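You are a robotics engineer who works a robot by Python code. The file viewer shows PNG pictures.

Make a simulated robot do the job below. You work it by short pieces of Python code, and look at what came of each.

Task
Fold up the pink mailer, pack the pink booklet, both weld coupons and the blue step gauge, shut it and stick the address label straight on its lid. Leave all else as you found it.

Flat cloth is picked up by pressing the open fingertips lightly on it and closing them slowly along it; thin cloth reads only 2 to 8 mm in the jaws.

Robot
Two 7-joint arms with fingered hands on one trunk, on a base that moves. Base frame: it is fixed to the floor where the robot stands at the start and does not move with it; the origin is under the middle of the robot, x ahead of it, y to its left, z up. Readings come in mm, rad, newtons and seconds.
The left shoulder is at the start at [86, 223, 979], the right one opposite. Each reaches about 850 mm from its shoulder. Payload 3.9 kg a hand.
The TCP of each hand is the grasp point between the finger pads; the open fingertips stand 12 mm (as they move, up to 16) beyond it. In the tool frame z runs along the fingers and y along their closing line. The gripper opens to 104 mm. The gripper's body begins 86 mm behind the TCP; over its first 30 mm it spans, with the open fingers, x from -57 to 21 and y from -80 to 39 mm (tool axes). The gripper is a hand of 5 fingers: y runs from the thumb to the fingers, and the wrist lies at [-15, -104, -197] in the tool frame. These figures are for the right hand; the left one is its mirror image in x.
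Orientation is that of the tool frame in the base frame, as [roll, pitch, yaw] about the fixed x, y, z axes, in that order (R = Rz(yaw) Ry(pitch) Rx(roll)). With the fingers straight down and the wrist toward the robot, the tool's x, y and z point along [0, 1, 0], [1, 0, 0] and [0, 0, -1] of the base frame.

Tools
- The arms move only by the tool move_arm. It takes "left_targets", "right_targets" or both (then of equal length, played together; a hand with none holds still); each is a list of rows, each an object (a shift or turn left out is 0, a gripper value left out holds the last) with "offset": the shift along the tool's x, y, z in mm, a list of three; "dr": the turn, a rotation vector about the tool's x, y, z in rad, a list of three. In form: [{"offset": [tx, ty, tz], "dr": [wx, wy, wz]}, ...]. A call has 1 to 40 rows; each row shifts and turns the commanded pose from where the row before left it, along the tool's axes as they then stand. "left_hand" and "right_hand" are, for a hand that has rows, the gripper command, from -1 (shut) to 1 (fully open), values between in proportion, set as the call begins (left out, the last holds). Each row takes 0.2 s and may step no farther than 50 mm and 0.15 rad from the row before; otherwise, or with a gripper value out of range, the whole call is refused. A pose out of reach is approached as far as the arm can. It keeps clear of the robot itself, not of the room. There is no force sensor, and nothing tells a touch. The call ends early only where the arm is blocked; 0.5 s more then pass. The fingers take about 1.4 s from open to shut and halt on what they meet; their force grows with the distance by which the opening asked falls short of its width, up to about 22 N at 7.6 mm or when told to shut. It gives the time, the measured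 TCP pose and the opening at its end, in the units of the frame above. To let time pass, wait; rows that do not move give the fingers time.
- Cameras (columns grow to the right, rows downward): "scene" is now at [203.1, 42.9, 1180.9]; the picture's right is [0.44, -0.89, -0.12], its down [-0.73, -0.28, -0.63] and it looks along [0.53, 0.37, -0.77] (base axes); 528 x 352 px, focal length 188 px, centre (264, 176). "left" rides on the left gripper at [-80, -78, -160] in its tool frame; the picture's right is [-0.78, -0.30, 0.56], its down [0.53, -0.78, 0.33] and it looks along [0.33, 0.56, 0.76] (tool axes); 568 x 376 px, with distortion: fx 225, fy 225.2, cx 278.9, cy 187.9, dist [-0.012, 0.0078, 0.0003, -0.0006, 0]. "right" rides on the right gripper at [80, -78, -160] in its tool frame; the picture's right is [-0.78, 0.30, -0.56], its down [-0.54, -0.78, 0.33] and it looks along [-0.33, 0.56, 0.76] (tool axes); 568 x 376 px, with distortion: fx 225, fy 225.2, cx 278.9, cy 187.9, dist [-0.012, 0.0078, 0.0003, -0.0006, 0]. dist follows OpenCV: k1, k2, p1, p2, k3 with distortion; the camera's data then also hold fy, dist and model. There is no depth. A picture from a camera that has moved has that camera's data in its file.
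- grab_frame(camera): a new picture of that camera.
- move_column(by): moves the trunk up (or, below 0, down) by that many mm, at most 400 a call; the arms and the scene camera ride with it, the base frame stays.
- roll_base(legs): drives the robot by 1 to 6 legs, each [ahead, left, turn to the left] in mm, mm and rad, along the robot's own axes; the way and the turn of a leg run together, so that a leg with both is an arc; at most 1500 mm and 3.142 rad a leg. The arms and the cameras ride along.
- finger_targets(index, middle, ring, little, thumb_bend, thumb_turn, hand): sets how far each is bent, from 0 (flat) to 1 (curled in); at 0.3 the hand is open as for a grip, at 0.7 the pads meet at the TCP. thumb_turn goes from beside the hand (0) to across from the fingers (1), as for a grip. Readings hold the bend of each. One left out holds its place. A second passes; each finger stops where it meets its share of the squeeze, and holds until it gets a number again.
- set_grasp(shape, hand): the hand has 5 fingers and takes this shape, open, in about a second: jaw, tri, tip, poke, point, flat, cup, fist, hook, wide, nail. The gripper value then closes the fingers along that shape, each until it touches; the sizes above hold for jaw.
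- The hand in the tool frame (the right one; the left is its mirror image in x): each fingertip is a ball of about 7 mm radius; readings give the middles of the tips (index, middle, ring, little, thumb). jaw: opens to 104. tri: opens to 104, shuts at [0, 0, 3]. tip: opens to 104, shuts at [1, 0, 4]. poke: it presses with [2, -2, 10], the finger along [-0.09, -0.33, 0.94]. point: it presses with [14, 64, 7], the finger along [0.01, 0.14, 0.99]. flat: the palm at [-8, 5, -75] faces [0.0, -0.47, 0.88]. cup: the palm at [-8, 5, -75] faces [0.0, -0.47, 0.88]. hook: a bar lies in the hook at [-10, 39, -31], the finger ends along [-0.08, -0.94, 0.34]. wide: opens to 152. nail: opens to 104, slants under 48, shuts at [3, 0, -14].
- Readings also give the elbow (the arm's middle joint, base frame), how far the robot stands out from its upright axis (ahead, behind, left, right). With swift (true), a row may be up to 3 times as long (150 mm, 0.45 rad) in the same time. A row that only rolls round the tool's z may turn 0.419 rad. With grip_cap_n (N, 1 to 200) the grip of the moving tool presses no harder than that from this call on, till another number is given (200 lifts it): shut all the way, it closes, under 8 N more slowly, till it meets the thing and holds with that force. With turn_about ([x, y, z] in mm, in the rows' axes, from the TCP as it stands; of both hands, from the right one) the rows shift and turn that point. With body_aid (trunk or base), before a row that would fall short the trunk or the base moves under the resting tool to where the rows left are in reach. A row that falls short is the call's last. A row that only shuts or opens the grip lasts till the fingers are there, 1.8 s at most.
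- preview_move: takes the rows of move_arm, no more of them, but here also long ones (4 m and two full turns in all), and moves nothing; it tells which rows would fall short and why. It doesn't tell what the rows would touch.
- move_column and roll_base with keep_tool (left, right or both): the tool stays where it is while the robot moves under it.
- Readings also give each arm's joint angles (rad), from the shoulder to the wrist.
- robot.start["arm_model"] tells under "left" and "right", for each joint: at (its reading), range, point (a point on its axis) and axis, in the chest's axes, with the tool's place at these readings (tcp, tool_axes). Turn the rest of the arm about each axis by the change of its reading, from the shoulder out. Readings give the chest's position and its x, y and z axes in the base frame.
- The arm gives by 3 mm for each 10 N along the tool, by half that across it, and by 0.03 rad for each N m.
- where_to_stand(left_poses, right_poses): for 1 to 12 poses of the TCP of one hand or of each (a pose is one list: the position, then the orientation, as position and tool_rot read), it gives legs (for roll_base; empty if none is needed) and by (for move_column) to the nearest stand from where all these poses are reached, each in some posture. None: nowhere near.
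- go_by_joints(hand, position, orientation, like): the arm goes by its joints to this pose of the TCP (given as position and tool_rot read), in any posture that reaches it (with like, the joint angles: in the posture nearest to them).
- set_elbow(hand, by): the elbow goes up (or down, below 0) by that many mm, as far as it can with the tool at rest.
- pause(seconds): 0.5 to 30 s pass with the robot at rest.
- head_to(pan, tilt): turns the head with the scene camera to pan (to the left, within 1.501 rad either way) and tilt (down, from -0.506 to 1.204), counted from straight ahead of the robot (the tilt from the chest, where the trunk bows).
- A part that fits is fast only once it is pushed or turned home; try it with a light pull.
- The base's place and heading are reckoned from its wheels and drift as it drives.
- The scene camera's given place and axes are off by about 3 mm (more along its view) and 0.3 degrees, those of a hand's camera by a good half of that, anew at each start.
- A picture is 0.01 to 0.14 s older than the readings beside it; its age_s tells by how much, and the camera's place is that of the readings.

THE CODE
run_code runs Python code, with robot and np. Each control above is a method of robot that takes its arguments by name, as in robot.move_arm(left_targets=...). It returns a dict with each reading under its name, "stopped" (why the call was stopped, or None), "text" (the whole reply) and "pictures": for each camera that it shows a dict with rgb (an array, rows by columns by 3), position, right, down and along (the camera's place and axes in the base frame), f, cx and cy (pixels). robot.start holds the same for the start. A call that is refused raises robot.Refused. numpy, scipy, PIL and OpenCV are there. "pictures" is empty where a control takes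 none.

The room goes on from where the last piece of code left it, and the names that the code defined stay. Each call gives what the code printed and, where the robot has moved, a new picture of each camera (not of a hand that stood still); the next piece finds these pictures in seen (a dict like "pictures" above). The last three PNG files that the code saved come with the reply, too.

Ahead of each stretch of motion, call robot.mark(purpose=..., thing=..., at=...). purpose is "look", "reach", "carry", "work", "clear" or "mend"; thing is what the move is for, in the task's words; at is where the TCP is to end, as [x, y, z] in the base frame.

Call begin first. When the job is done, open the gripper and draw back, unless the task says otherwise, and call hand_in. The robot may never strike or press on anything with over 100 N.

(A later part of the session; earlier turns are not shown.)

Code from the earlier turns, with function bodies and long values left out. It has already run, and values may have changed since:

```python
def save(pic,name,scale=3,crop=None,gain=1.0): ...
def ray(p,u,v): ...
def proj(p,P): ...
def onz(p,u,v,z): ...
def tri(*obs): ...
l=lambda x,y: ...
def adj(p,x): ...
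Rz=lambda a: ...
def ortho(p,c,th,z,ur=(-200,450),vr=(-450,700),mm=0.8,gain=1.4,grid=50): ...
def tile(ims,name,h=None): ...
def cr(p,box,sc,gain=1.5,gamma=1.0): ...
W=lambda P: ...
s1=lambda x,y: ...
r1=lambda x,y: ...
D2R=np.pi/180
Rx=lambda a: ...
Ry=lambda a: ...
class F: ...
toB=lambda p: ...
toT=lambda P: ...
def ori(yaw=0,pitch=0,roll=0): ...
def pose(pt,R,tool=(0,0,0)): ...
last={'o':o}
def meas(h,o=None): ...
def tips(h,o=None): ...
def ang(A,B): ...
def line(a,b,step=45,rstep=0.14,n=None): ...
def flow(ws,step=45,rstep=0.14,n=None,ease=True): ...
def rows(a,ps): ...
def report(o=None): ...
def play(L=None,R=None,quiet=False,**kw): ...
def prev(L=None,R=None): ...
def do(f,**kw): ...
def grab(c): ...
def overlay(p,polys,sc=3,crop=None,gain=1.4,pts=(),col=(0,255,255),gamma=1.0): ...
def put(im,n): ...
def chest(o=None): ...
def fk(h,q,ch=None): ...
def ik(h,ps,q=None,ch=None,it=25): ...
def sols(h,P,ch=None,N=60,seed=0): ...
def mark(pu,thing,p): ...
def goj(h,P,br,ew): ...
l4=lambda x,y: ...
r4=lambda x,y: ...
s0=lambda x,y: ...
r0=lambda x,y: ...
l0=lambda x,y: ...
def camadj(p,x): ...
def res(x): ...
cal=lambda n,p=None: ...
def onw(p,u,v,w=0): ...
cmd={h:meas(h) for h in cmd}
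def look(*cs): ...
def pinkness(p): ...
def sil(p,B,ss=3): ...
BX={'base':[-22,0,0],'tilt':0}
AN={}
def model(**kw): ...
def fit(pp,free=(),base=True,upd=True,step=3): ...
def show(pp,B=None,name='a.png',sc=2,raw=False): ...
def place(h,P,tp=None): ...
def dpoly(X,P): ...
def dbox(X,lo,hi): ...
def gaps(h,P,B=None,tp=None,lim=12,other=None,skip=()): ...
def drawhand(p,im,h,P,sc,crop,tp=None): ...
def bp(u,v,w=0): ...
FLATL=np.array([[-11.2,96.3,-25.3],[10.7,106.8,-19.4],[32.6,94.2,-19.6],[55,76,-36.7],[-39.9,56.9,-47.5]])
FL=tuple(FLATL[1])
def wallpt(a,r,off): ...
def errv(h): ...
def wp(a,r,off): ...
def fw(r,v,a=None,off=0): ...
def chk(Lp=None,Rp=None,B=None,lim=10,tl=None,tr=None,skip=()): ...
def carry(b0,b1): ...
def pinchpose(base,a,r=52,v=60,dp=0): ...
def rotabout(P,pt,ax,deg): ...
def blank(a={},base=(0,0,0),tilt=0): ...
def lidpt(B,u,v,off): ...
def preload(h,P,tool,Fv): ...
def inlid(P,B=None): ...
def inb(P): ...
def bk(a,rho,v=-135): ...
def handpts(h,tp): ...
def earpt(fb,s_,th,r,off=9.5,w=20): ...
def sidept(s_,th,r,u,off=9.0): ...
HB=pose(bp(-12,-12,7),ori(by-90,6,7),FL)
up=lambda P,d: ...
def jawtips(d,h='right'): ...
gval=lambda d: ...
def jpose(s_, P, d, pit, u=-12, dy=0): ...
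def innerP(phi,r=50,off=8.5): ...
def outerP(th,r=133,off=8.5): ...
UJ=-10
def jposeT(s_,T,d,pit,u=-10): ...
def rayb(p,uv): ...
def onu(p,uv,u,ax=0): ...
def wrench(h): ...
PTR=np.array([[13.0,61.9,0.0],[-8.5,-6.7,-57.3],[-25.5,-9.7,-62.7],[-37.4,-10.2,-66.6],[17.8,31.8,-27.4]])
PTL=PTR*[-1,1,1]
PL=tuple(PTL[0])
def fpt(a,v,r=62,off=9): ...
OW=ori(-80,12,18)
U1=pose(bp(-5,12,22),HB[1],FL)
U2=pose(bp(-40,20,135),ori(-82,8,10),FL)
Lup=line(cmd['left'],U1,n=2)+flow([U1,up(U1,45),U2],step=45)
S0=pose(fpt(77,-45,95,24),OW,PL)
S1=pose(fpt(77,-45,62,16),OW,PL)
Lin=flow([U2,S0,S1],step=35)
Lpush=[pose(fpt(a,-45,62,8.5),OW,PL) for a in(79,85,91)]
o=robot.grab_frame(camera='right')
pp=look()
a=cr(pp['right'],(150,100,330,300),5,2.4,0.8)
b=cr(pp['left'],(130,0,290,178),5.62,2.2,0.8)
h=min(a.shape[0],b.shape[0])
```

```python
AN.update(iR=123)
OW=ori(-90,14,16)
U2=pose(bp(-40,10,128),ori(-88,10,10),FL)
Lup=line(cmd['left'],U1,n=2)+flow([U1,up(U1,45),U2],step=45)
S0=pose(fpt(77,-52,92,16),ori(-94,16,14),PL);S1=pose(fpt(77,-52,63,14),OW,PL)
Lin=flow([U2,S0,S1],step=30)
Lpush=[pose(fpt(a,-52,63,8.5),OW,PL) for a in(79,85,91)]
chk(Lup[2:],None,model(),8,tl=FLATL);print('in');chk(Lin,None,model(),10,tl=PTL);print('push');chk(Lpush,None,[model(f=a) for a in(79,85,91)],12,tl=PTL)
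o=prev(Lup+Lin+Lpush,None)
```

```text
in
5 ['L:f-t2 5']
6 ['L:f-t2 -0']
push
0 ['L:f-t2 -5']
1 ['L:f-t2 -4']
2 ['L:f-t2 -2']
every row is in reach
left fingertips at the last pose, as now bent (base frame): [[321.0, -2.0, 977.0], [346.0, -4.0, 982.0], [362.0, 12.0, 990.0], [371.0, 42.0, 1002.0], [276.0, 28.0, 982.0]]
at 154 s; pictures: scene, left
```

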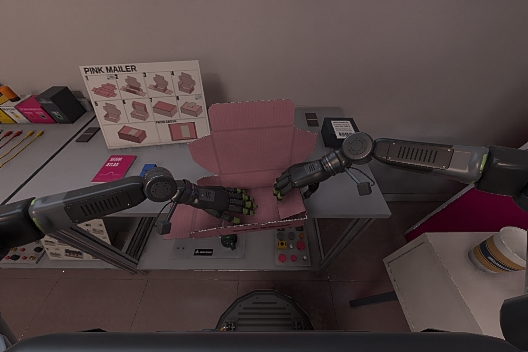

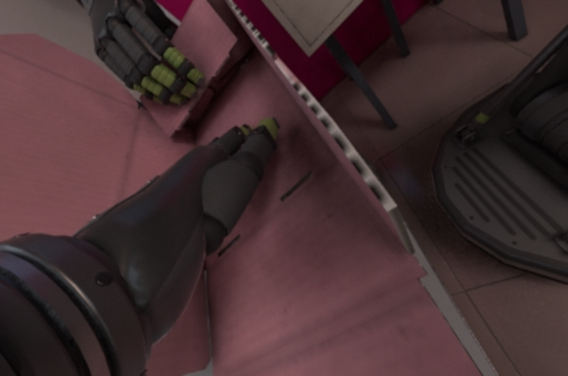

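```python
res=[]
for yaw in(-84,-90,-96):
  for pit in(-6,0,6):
    for rol in(0,8,16):
        gs=[];qs=[]
        for a,r_,off in((77,64,12),(91,64,8.5),(77,88,14)):
            P=pose(fpt(a,-52,r_,off),ori(yaw,pit,rol),PL);q,e,_=ik('left',line(meas('left'),P),it=12)[-1];qs.append((round(q[3],2),round(e)))
            X,r,N=place('left',P,PTL);k=np.array([n not in('i3','i2') for n in N]);B=model(f=a)
            gs.append(round(min((dpoly(X[k],B[n])-r[k]).min() for n in('f','efL'))))
        print(yaw,pit,rol,gs,[(float(a),b) for a,b in qs])
```

```text
-84 -6 0 [10, 12, 33] [(2.22, 0), (2.16, 0), (2.25, 0)]
-84 -6 8 [12, 13, 34] [(2.31, 0), (2.26, 0), (2.34, 0)]
-84 -6 16 [14, 15, 35] [(2.4, 0), (2.35, 0), (2.43, 0)]
-84 0 0 [6, 7, 28] [(2.24, 0), (2.19, 0), (2.28, 0)]
-84 0 8 [8, 9, 29] [(2.33, 0), (2.28, 0), (2.37, 0)]
-84 0 16 [10, 11, 30] [(2.42, 0), (2.36, 0), (2.45, 0)]
-84 6 0 [3, 3, 23] [(2.26, 0), (2.2, 0), (2.3, 0)]
-84 6 8 [5, 5, 24] [(2.34, 0), (2.29, 0), (2.38, 0)]
-84 6 16 [7, 7, 25] [(2.42, 0), (2.36, 0), (2.46, 0)]
-90 -6 0 [7, 9, 31] [(2.16, 0), (2.1, 0), (2.19, 0)]
-90 -6 8 [8, 10, 32] [(2.26, 0), (2.21, 0), (2.29, 0)]
-90 -6 16 [10, 11, 32] [(2.36, 0), (2.31, 0), (2.39, 0)]
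-90 0 0 [2, 4, 26] [(2.18, 0), (2.12, 0), (2.22, 0)]
-90 0 8 [3, 5, 26] [(2.28, 0), (2.22, 0), (2.31, 0)]
-90 0 16 [5, 6, 27] [(2.37, 0), (2.31, 0), (2.4, 0)]
-90 6 0 [-3, -1, 20] [(2.19, 0), (2.13, 0), (2.23, 0)]
-90 6 8 [-1, 0, 21] [(2.28, 0), (2.22, 0), (2.32, 0)]
-90 6 16 [1, 2, 21] [(2.36, 0), (2.3, 0), (2.4, 0)]
-96 -6 0 [6, 8, 30] [(2.11, 0), (2.05, 0), (2.14, 0)]
-96 -6 8 [6, 8, 30] [(2.21, 0), (2.16, 0), (2.24, 0)]
-96 -6 16 [6, 8, 30] [(2.31, 0), (2.26, 0), (2.35, 0)]
-96 0 0 [0, 3, 24] [(2.12, 0), (2.06, 0), (2.15, 0)]
-96 0 8 [0, 2, 24] [(2.22, 0), (2.16, 0), (2.25, 0)]
-96 0 16 [1, 3, 24] [(2.31, 0), (2.26, 0), (2.35, 0)]
-96 6 0 [-6, -3, 18] [(2.12, 0), (2.06, 0), (2.16, 0)]
-96 6 8 [-6, -3, 18] [(2.21, 0), (2.15, 0), (2.25, 0)]
-96 6 16 [-5, -3, 18] [(2.3, 0), (2.24, 0), (2.34, 0)]
at 154 s; pictures: none, as the robot has not moved
```

```python
OW=ori(-81,-5,5)
U2=pose(bp(-45,5,122),ori(-83,0,6),FL)
Lup=line(cmd['left'],U1,n=2)+flow([U1,up(U1,45),U2],step=45)
S0=pose(fpt(77,-52,90,16),OW,PL);S1=pose(fpt(77,-52,63,13),OW,PL)
Lin=flow([U2,S0,S1],step=30)
chk(Lup[2:],None,model(),8,tl=FLATL);print('in');chk([U2]+Lin,None,model(),8,tl=PTL)
o=prev(Lup+Lin,None)
if 'short' not in o['text']:
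    mark('mend','pink mailer: front wall',S1)
    play(Lup,None,quiet=True)
    do('set_grasp',shape='point',hand='left');print(last['o']['left_bend'],inb(tips('left')).round(0))
    play(Lin,None);print(last['o']['left_bend'],inb(tips('left')).round(1),inb(tips('right')).round(1))
    pp=look();fit(pp,free=['f']);show(pp)
```

```text
in
6 ['L:f-i3 8']
7 ['L:f-i2 3']
every row is in reach
left fingertips at the last pose, as now bent (base frame): [[320.0, -16.0, 963.0], [345.0, -12.0, 960.0], [358.0, 7.0, 966.0], [366.0, 35.0, 982.0], [273.0, 2.0, 987.0]]
[0.27, 0.97, 0.96, 0.96, 0.98, 0.6] [[-69.  47. 101.]
 [-51. 119. 155.]
 [-38. 123. 161.]
 [-24. 121. 167.]
 [-77.  78. 127.]]
left tcp [-227.    15.9   64. ] err [-1.3 -1.2 -0.9] rot err 0.005 w 0.1 elbow [-227.   402.   242.8] q [1.328, 0.625, -1.482, 2.32, 1.134, -1.147, 0.276]
right tcp [-125.9  -83.8   42.4] err [ 1.9  5.9 13.6] rot err 0.054 w 60.2 elbow [-276.3 -456.4  295.2] q [1.525, 0.869, -1.82, 1.824, 2.278, -0.742, -1.199]
t 161.8 stopped None ["left joints allow a turn about the tool's z of: [3.665, -2.269]"]
[0.29, 1.0, 1.0, 1.0, 0.99, 0.87] [[-107.5  -54.2   57.4]
 [ -91.    12.   122.7]
 [ -77.    13.9  129.1]
 [ -64.3   15.   134.6]
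 [-114.   -24.8   87.1]] [[ -14.   -59.1   49.7]
 [   3.2  -57.3   50.3]
 [  19.9  -60.5   52.6]
 [  35.5  -71.3   63. ]
 [  -7.1 -130.9   32.4]]
base [-131.4   19.2    6.7] tilt 0.1 {'f': 78.2, 'fl': 0.0, 'b': 86.2, 'lid': -0.6, 'ebR': 91.0, 'efR': 91.0, 'oR': 93.0, 'iR': 123.0}
at 162 s; pictures: scene, left, a.png
```

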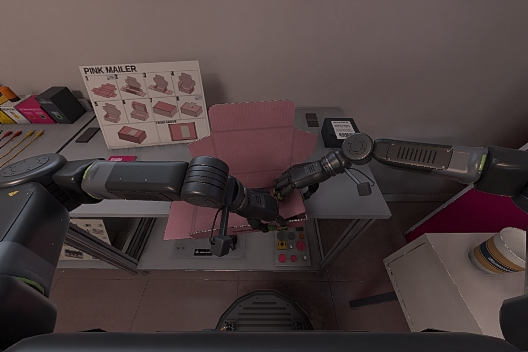

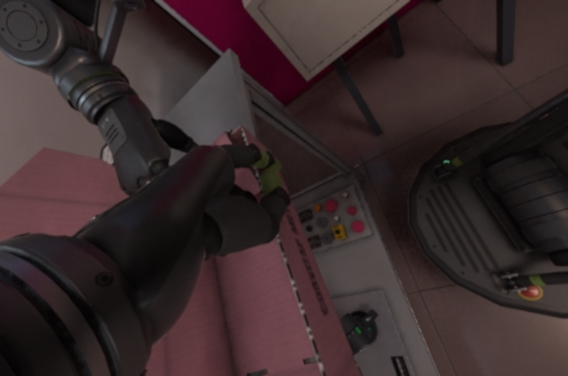

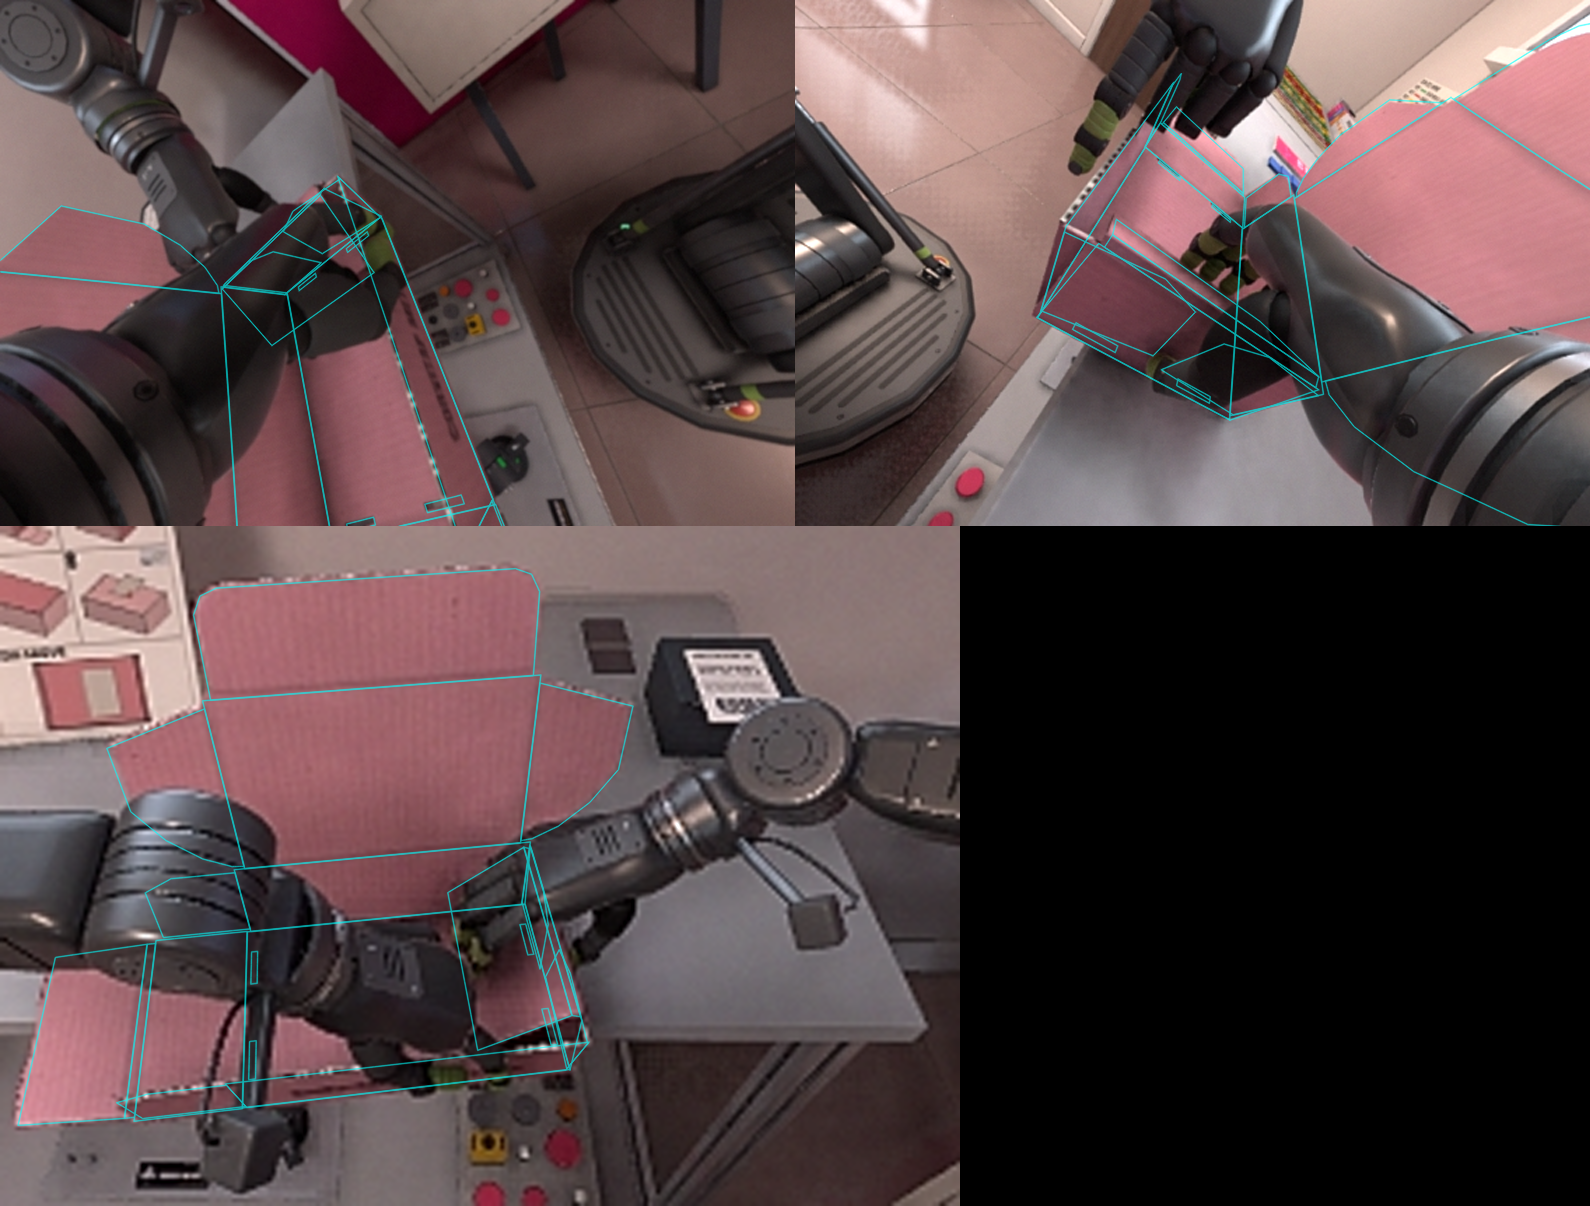

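```python
Rrel=[jposeT(-1,(-11,28),66,18),jpose(-1,(57.5,62),73,22,UJ),jpose(-1,(56.5,72),73,24,UJ)]
Lpush=[S1]+[pose(fpt(a,-52,63,8.5),OW,PL) for a in(77,81,86,91)]
o=prev(Lpush,Rrel)
if 'short' not in o['text']:
    mark('mend','pink mailer: front wall',Lpush[-1])
    play(Lpush,Rrel,right_hand=gval(73));print(inb(tips('left')).round(1)[0],inb(tips('right')).round(1));print(wrench('left'),wrench('right'))
    AN.update(f=89,iR=108);pp=look();fit(pp,free=['f','oR','iR']);show(pp)
    put(cr(pp['right'],(150,100,330,300),5,2.4,0.8),'b.png')
```

```text
every row is in reach
left fingertips at the last pose, as now bent (base frame): [[318.0, 25.0, 946.0], [301.0, 90.0, 1012.0], [312.0, 100.0, 1017.0], [323.0, 105.0, 1023.0], [298.0, 48.0, 975.0]]
right fingertips at the last pose, as now bent (base frame): [[381.0, 55.0, 957.0], [396.0, 64.0, 958.0], [412.0, 68.0, 959.0], [432.0, 65.0, 968.0], [418.0, -2.0, 927.0]]
left tcp [-208.3   19.2   70.6] err [-1.3 -1.3  1. ] rot err 0.006 w 95.8 elbow [-231.8  408.1  251.7] q [1.346, 0.644, -1.463, 2.278, 1.194, -1.133, 0.209]
right tcp [-129.3  -81.2   58.1] err [ 0.6 -1.4 -2.7] rot err 0.007 w 58.0 elbow [-293.5 -470.1  267.1] q [1.372, 0.93, -1.66, 1.796, 2.464, -0.789, -1.391]
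t 166.1 stopped None ["left joints allow a turn about the tool's z of: [3.491, -2.269]", "right joints allow a turn about the tool's z of: [0.873, -2.443]"]
[-87.6 -53.   63.3] [[ -16.5  -65.4   69.4]
 [   1.7  -64.9   70.4]
 [  18.5  -66.    73.2]
 [  33.6  -68.9   86.1]
 [  -9.6 -133.6   39.9]]
('wrist shift', array([-1.2, -0.6,  0.8]), 'moment Nm', array([-0.1, -0. , -0.2]), 'wrist', array([-83.,  96., 276.]), 'tcp shift', array([-1.5, -1.2,  1. ])) ('wrist shift', array([ 1.4, -1.8, -3.1]), 'moment Nm', array([ 0.1, -0. ,  0.2]), 'wrist', array([   6., -275.,  195.]), 'tcp shift', array([ 0.4, -1.5, -2.7]))
base [-125.5   22.2    6. ] tilt 0.1 {'f': 92.5, 'fl': 0.0, 'b': 86.2, 'lid': -0.6, 'ebR': 91.0, 'efR': 91.0, 'oR': 83.2, 'iR': 111.8}
at 166 s; pictures: scene, right, left, a.png, b.png
```

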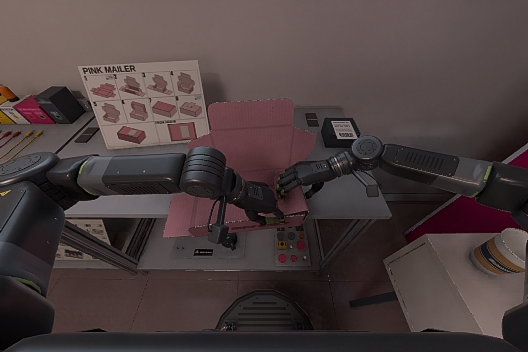

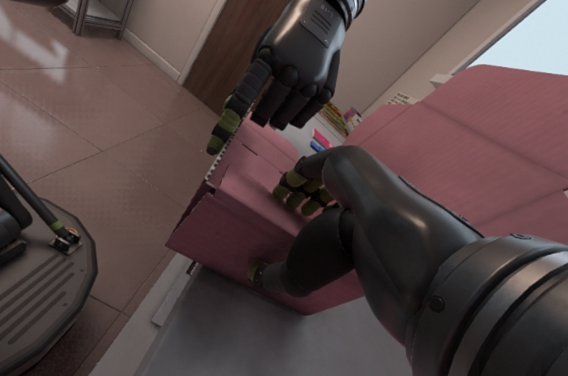

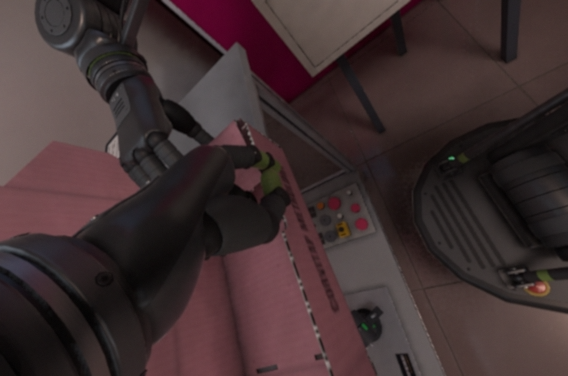

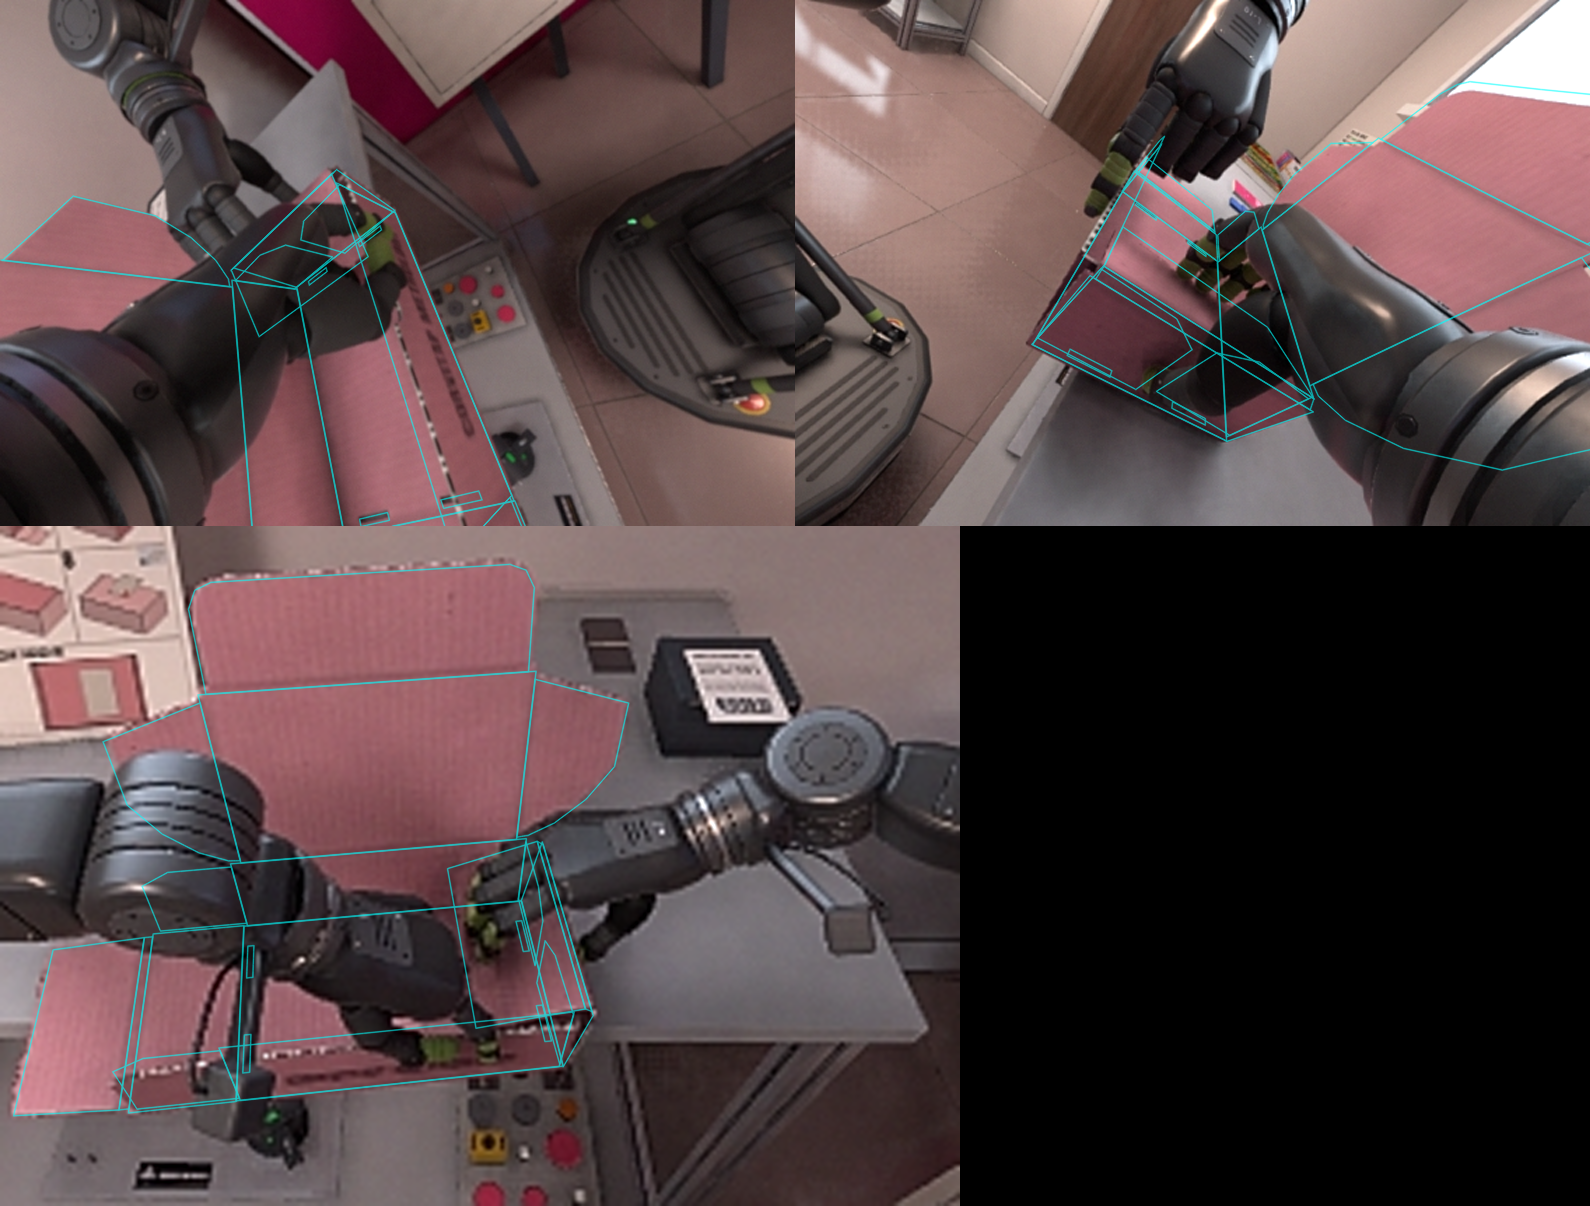

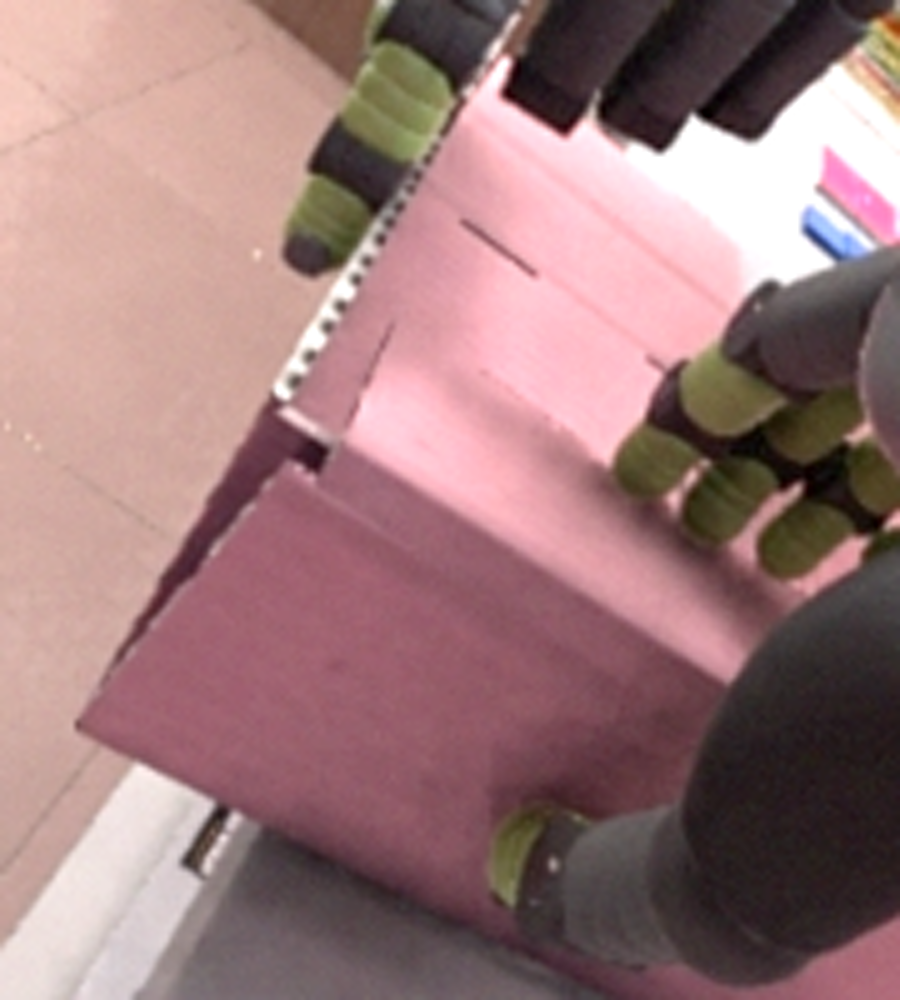

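```python
AN.update(f=86);print(inb(tips('left')).round(1)[0])
L2=[cmd['left'],pose(fpt(88,-54,63,9),OW,PL),pose(fpt(90,-54,63,8.5),OW,PL)];print(L2[-1][0]-L2[0][0])
R2=[jposeT(-1,(-10,36),73,23),jposeT(-1,(-9.5,28),73,21),jposeT(-1,(-9.5,22),73,18),jposeT(-1,(-9.5,20),73,15)]
o=prev(L2,R2)
if 'short' not in o['text']:
    mark('work','pink mailer: right inner panel',R2[-1])
    play(L2,R2);print(inb(tips('left')).round(1)[0],inb(tips('right')).round(1),last['o']['right_bend']);print(wrench('left'),wrench('right'))
    AN.update(f=89,iR=135,oR=90);pp=look();fit(pp,free=['oR']);show(pp)
    put(cr(pp['right'],(150,100,330,300),5,2.4,0.8),'b.png')
```

```text
[-93.1 -56.4  63.3]
[ 4.3  1.8 -0.1]
every row is in reach
left fingertips at the last pose, as now bent (base frame): [[321.0, 30.0, 946.0], [305.0, 94.0, 1012.0], [315.0, 103.0, 1017.0], [326.0, 109.0, 1023.0], [301.0, 51.0, 975.0]]
right fingertips at the last pose, as now bent (base frame): [[386.0, 58.0, 920.0], [401.0, 66.0, 920.0], [417.0, 73.0, 924.0], [431.0, 79.0, 937.0], [424.0, -2.0, 902.0]]
left tcp [-202.6   22.2   69.9] err [ 0.1 -0.2  0.4] rot err 0.006 w 95.8 elbow [-236.8  411.1  256.2] q [1.33, 0.653, -1.475, 2.255, 1.189, -1.114, 0.18]
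right tcp [-126.2  -75.    31.3] err [-0.7 -1.4 -2. ] rot err 0.007 w 58.5 elbow [-272.4 -454.4  286.3] q [1.442, 0.852, -1.784, 1.794, 2.29, -0.716, -1.229]
t 167.4 stopped None ["left joints allow a turn about the tool's z of: [3.491, -2.269]", "right joints allow a turn about the tool's z of: [0.524, -2.618]"]
[-86.9 -54.4  63.3] [[ -17.7  -60.7   37.1]
 [   0.5  -60.2   38. ]
 [  17.3  -60.8   40.9]
 [  32.5  -61.8   54.1]
 [ -10.9 -132.7   18.5]] [0.48, 0.47, 0.48, 0.48, 0.48, 1.0]
('wrist shift', array([0.4, 0.3, 0.2]), 'moment Nm', array([-0.1, -0. , -0.2]), 'wrist', array([-84.,  95., 276.]), 'tcp shift', array([ 0.1, -0.2,  0.4])) ('wrist shift', array([ 0.1, -2.1, -2.7]), 'moment Nm', array([0.2, 0.1, 0.1]), 'wrist', array([   5., -249.,  194.]), 'tcp shift', array([-0.8, -1.4, -2. ]))
base [-122.2   25.7    5.6] tilt 0.1 {'f': 89.0, 'fl': 0.0, 'b': 86.2, 'lid': -0.6, 'ebR': 91.0, 'efR': 91.0, 'oR': 83.3, 'iR': 135.0}
at 167 s; pictures: scene, right, left, a.png, b.png
```

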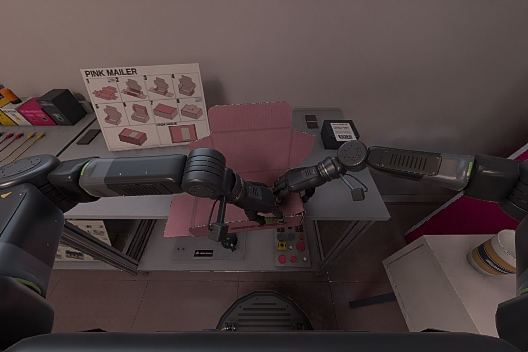

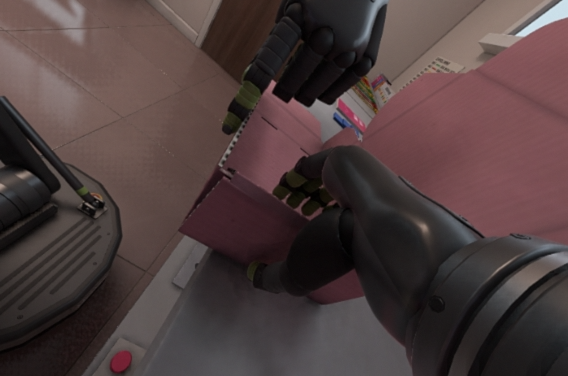

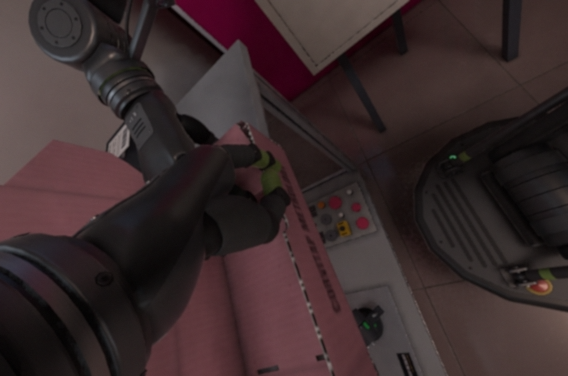

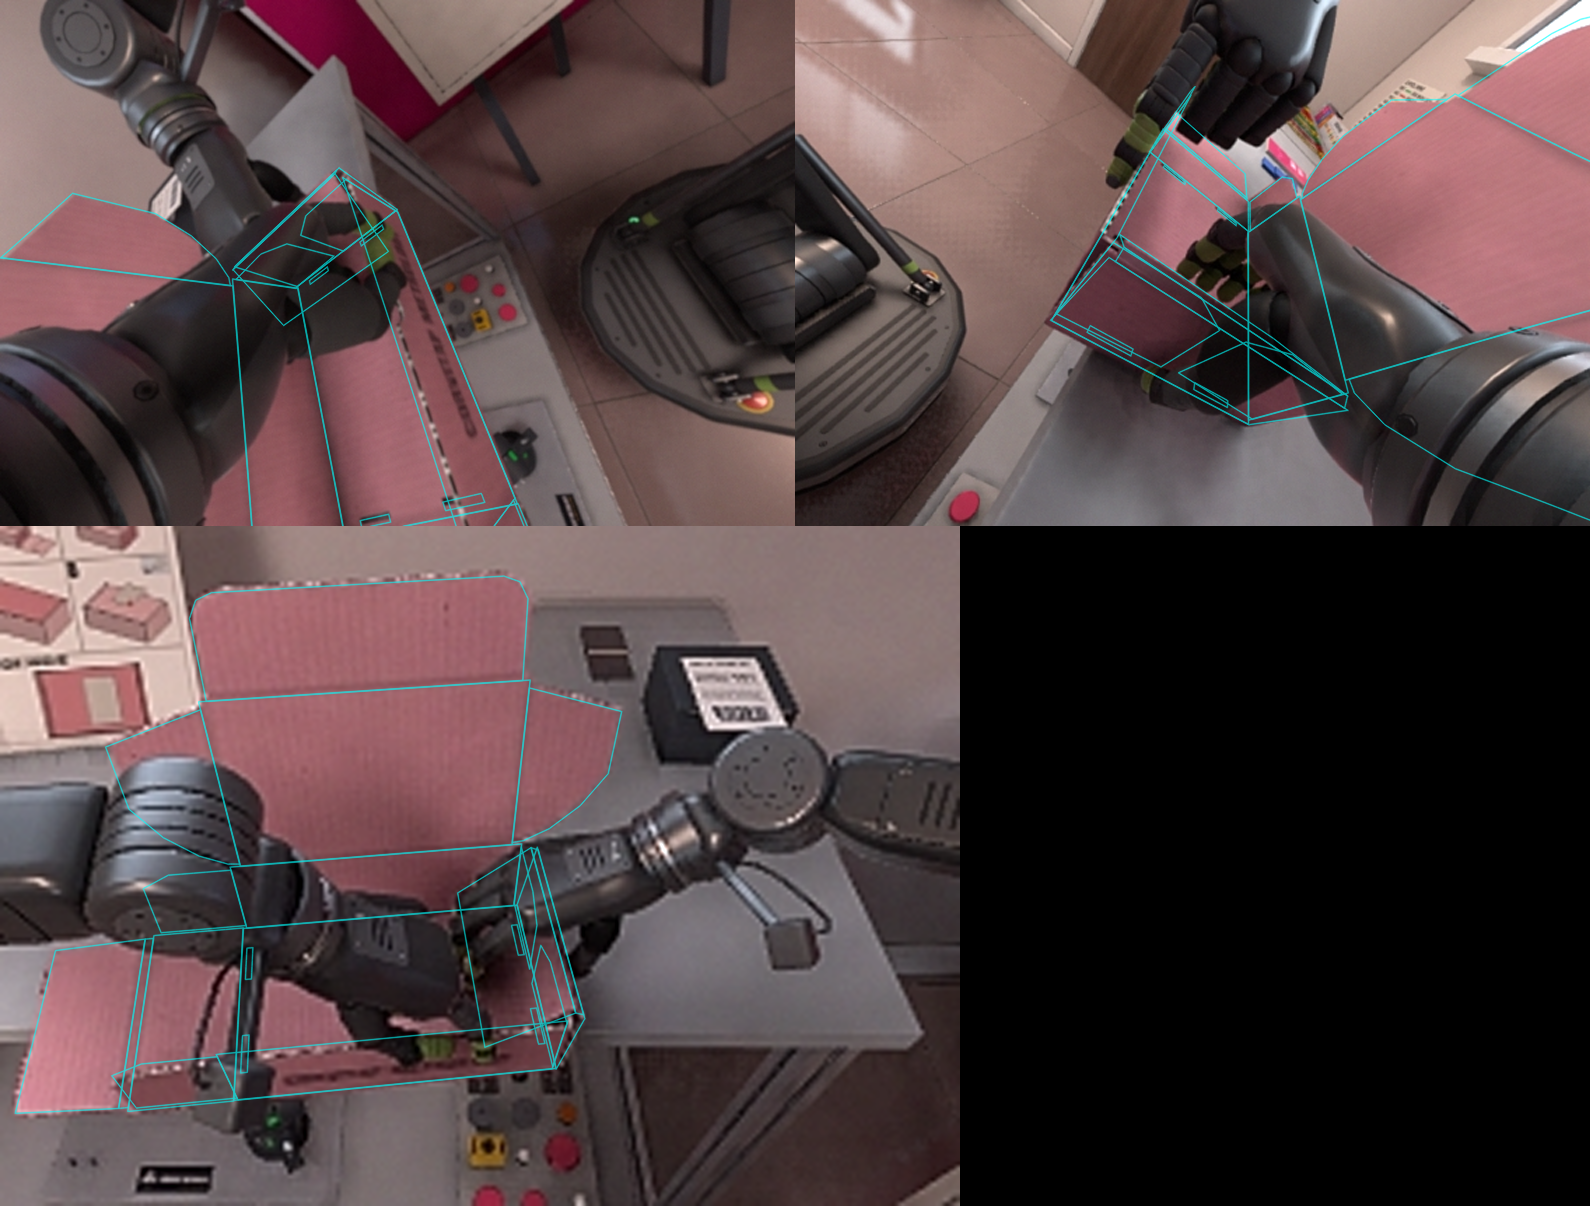

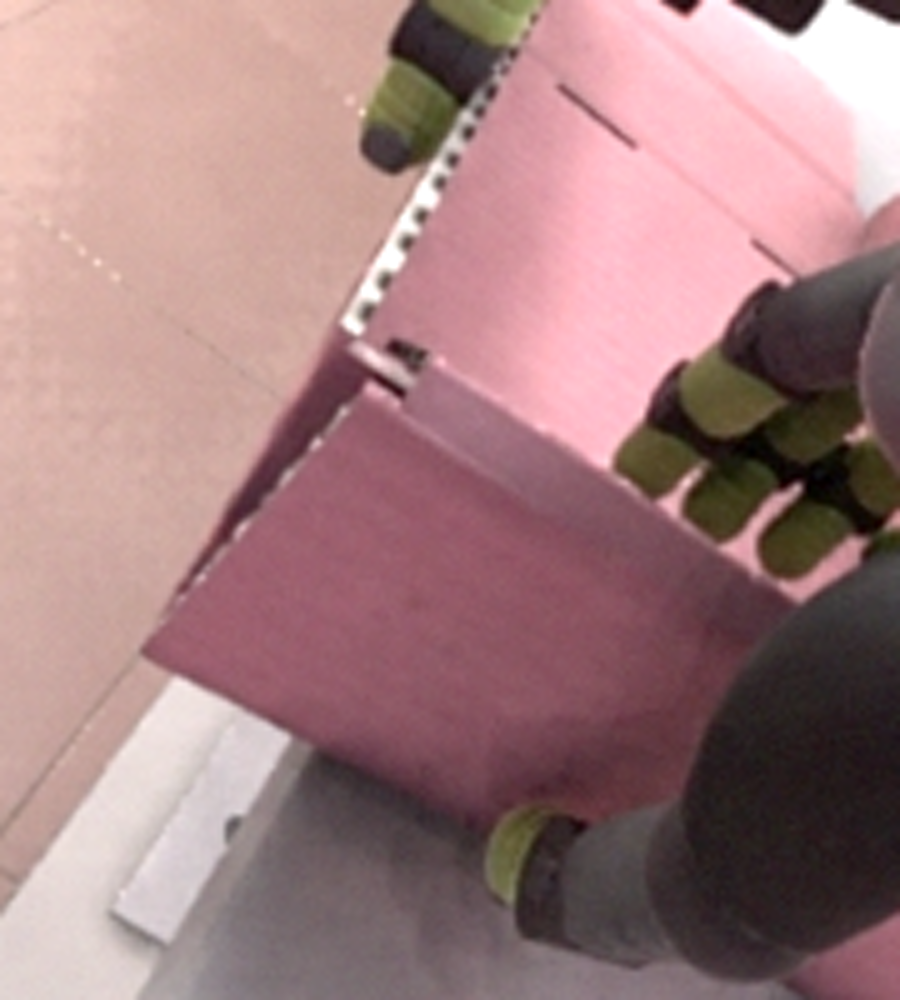

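```python
print(inb(tips('left')).round(1)[0],inb(tips('right')).round(1))
R3=[jposeT(-1,(-11,21),60,12,-13),jposeT(-1,(-9.5,21),45,8,-13),jposeT(-1,(-9,21),32,5,-13),jposeT(-1,(-8.5,21),24,3,-13),jposeT(-1,(-8.5,21),24,2,-13)]
c=cmd['left'];L3=[c,c]+[(c[0]+Rz(BX['base'][2]*D2R)@[d,0,0],c[1]) for d in(1.5,3,3.5)]
chk(None,R3[-1:],model(oR=90,iR=180),6,tr=jawtips(24))
o=prev(L3,R3)
if 'short' not in o['text']:
    mark('work','pink mailer: right inner panel',R3[-1])
    play(L3,R3,right_hand=-1,grip_cap_n=16);print(inb(tips('left')).round(1)[0],inb(tips('right')).round(1),last['o']['right_bend']);print(wrench('left'),wrench('right'))
    AN.update(f=89,iR=180,oR=90);pp=look();fit(pp);show(pp)
    put(cr(pp['right'],(150,100,330,300),5,2.4,0.8),'b.png')
```

```text
[-90.2 -58.2  63.3] [[ -20.9  -64.    37.1]
 [  -2.7  -63.3   38. ]
 [  14.1  -63.8   40.9]
 [  29.2  -64.7   54.1]
 [ -13.6 -136.    18.5]]
0 ['R:efR-i3 4', 'R:ebR-r3 5', 'R:oR-t2 2', 'R:iR-i3 1']
every row is in reach
left fingertips at the last pose, as now bent (base frame): [[324.0, 31.0, 946.0], [308.0, 95.0, 1012.0], [318.0, 104.0, 1017.0], [329.0, 110.0, 1023.0], [305.0, 53.0, 975.0]]
right fingertips at the last pose, as now bent (base frame): [[395.0, 42.0, 904.0], [409.0, 51.0, 904.0], [425.0, 58.0, 908.0], [437.0, 66.0, 921.0], [433.0, -20.0, 902.0]]
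left tcp [-200.2   21.5   69.7] err [-0.9 -1.2  0.2] rot err 0.006 w 0.0 elbow [-233.6  410.3  257.2] q [1.335, 0.653, -1.47, 2.246, 1.201, -1.112, 0.169]
right tcp [-125.1  -91.9   22.3] err [-1.3 -0.3 -3.1] rot err 0.007 w 44.6 elbow [-256.3 -438.4  325.9] q [1.63, 0.785, -1.963, 1.838, 2.087, -0.712, -0.97]
t 168.9 stopped None ["left joints allow a turn about the tool's z of: [3.491, -2.269]", "right joints allow a turn about the tool's z of: [0.349, -2.618]"]
[-87.9 -58.3  62.4] [[ -21.2  -80.5   19.8]
 [  -3.3  -80.9   20.1]
 [  14.3  -84.7   24.3]
 [  27.2  -91.5   34.9]
 [ -14.5 -139.3   18.4]] [0.48, 0.48, 0.51, 0.59, 0.59, 1.0]
('wrist shift', array([-0.7, -0.5, -0. ]), 'moment Nm', array([-0.1, -0. , -0.2]), 'wrist', array([-86.,  90., 275.]), 'tcp shift', array([-1. , -1.1,  0.2])) ('wrist shift', array([-1.6, -0.6, -3.3]), 'moment Nm', array([ 0.1, -0.1,  0.1]), 'wrist', array([   0., -228.,  215.]), 'tcp shift', array([-1.3, -0.2, -3.1]))
base [-117.9   15.3    4.3] tilt 0.1 {'f': 89.0, 'fl': 0.0, 'b': 86.2, 'lid': -0.6, 'ebR': 91.0, 'efR': 91.0, 'oR': 90.0, 'iR': 180.0}
at 169 s; pictures: scene, right, left, a.png, b.png
```

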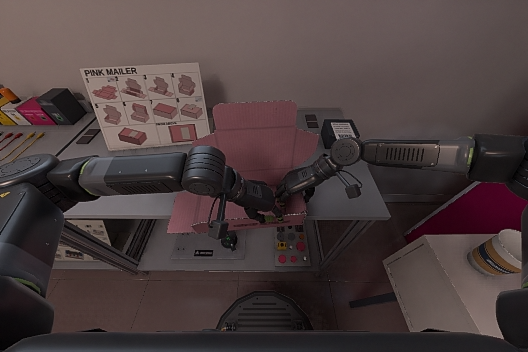

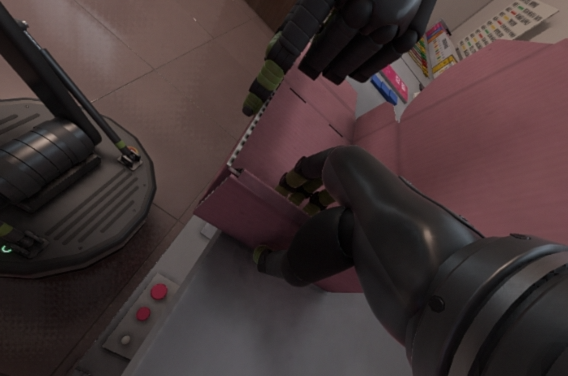

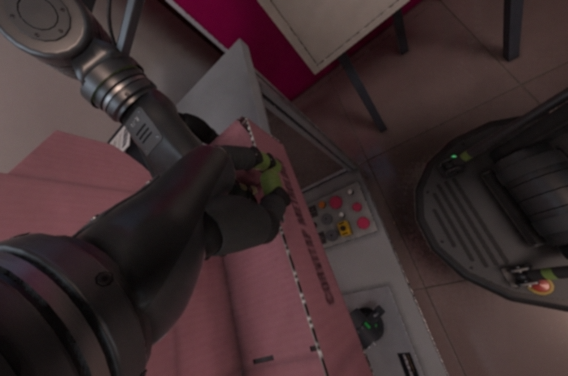

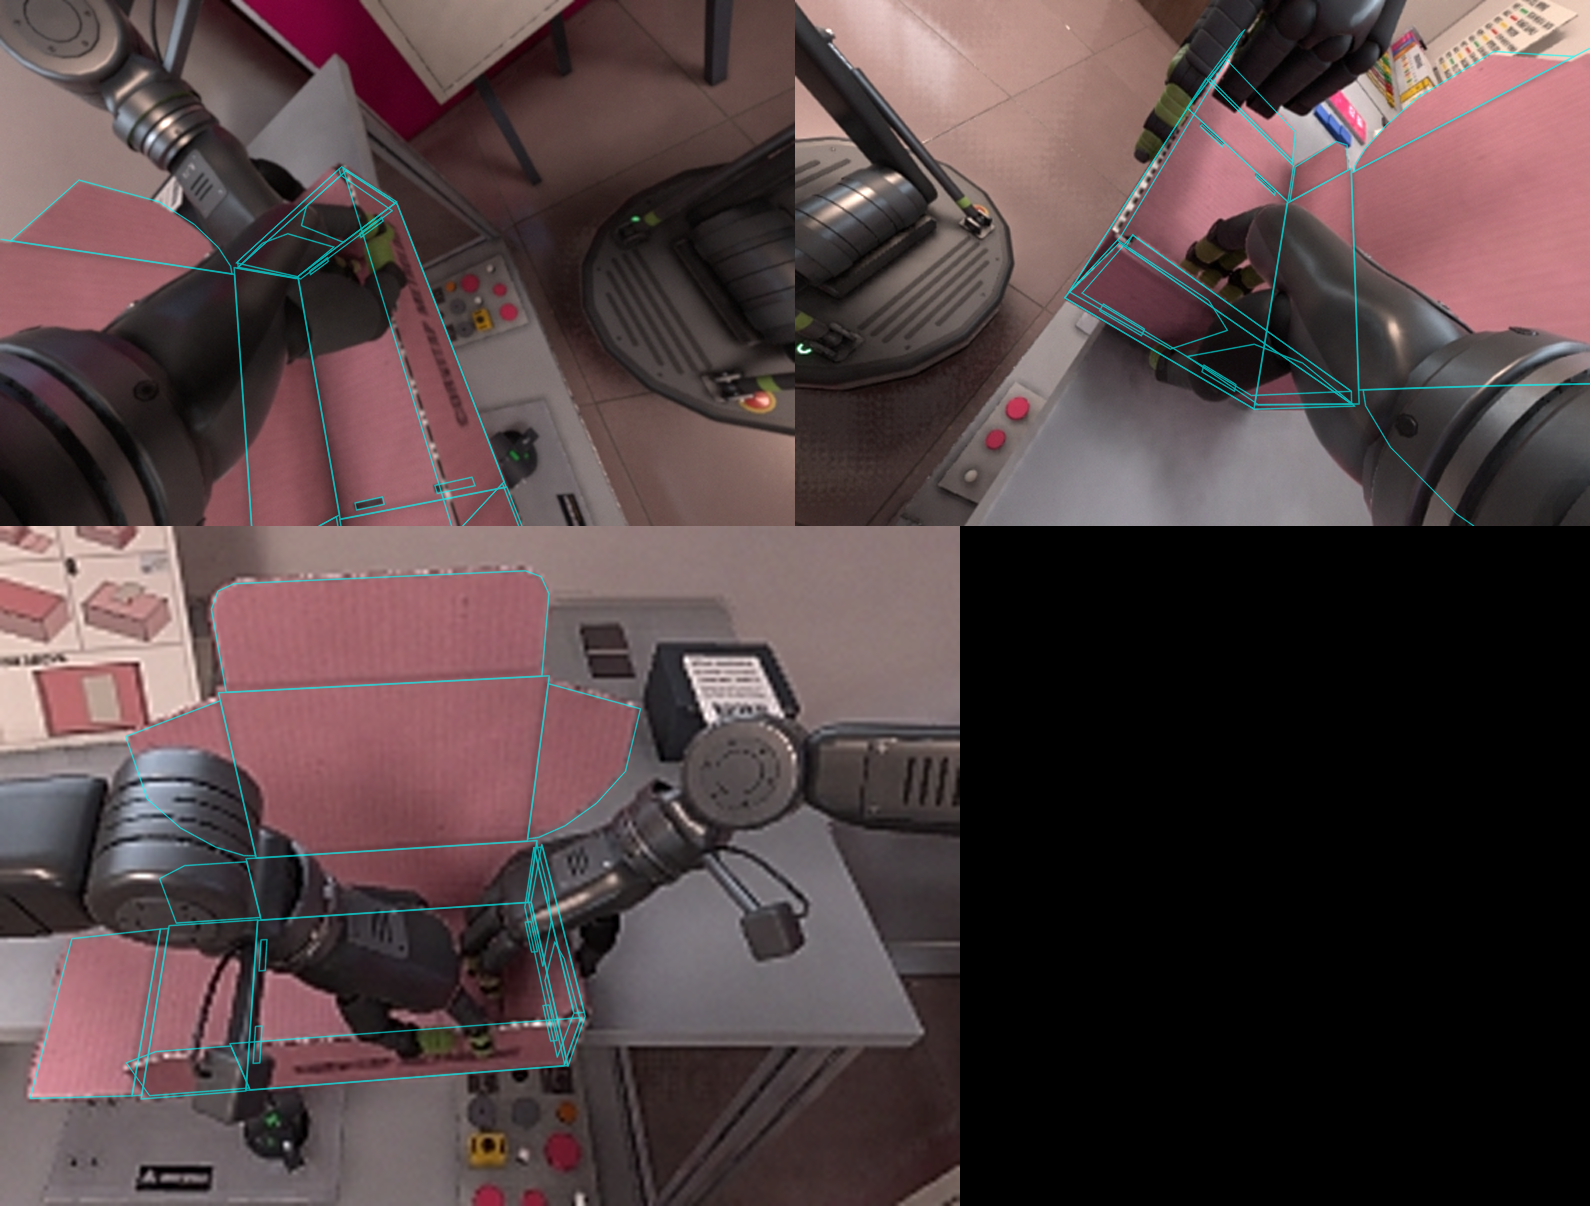

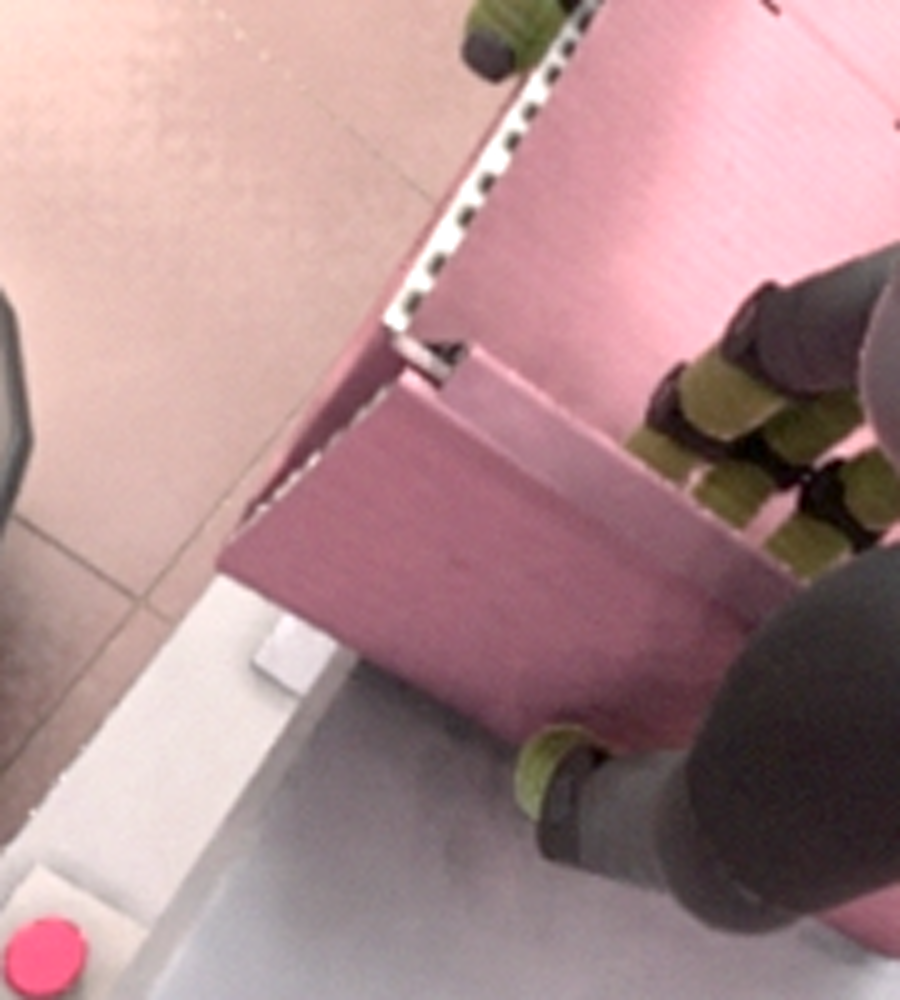

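```python
for i in range(2):
    do('pause',seconds=1.0);print(last['o']['right_width'],last['o']['right_bend'],inb(tips('right')).round(1).tolist());print(wrench('right'))
```

```text
27.9 [0.61, 0.59, 0.57, 0.55, 0.81, 1.0] [[-20.7, -85.3, 19.6], [-4.2, -82.7, 20.4], [12.4, -80.0, 23.6], [25.9, -76.0, 35.3], [-16.1, -110.4, 22.9]]
('wrist shift', array([-1.1, -0.8, -3.9]), 'moment Nm', array([ 0.2, -0.1,  0.2]), 'wrist', array([   3., -217.,  215.]), 'tcp shift', array([-1.1,  0.2, -3.3]))
19.2 [0.62, 0.62, 0.62, 0.59, 0.77, 1.0] [[-21.6, -87.6, 19.9], [-5.2, -87.4, 20.8], [12.3, -87.3, 23.6], [27.4, -81.5, 36.1], [-16.2, -108.0, 22.5]]
('wrist shift', array([-1.4, -0.7, -3.8]), 'moment Nm', array([ 0.2, -0.1,  0.2]), 'wrist', array([   2., -217.,  215.]), 'tcp shift', array([-1.2,  0.3, -3.2]))
at 171 s; pictures: scene, right, left
```

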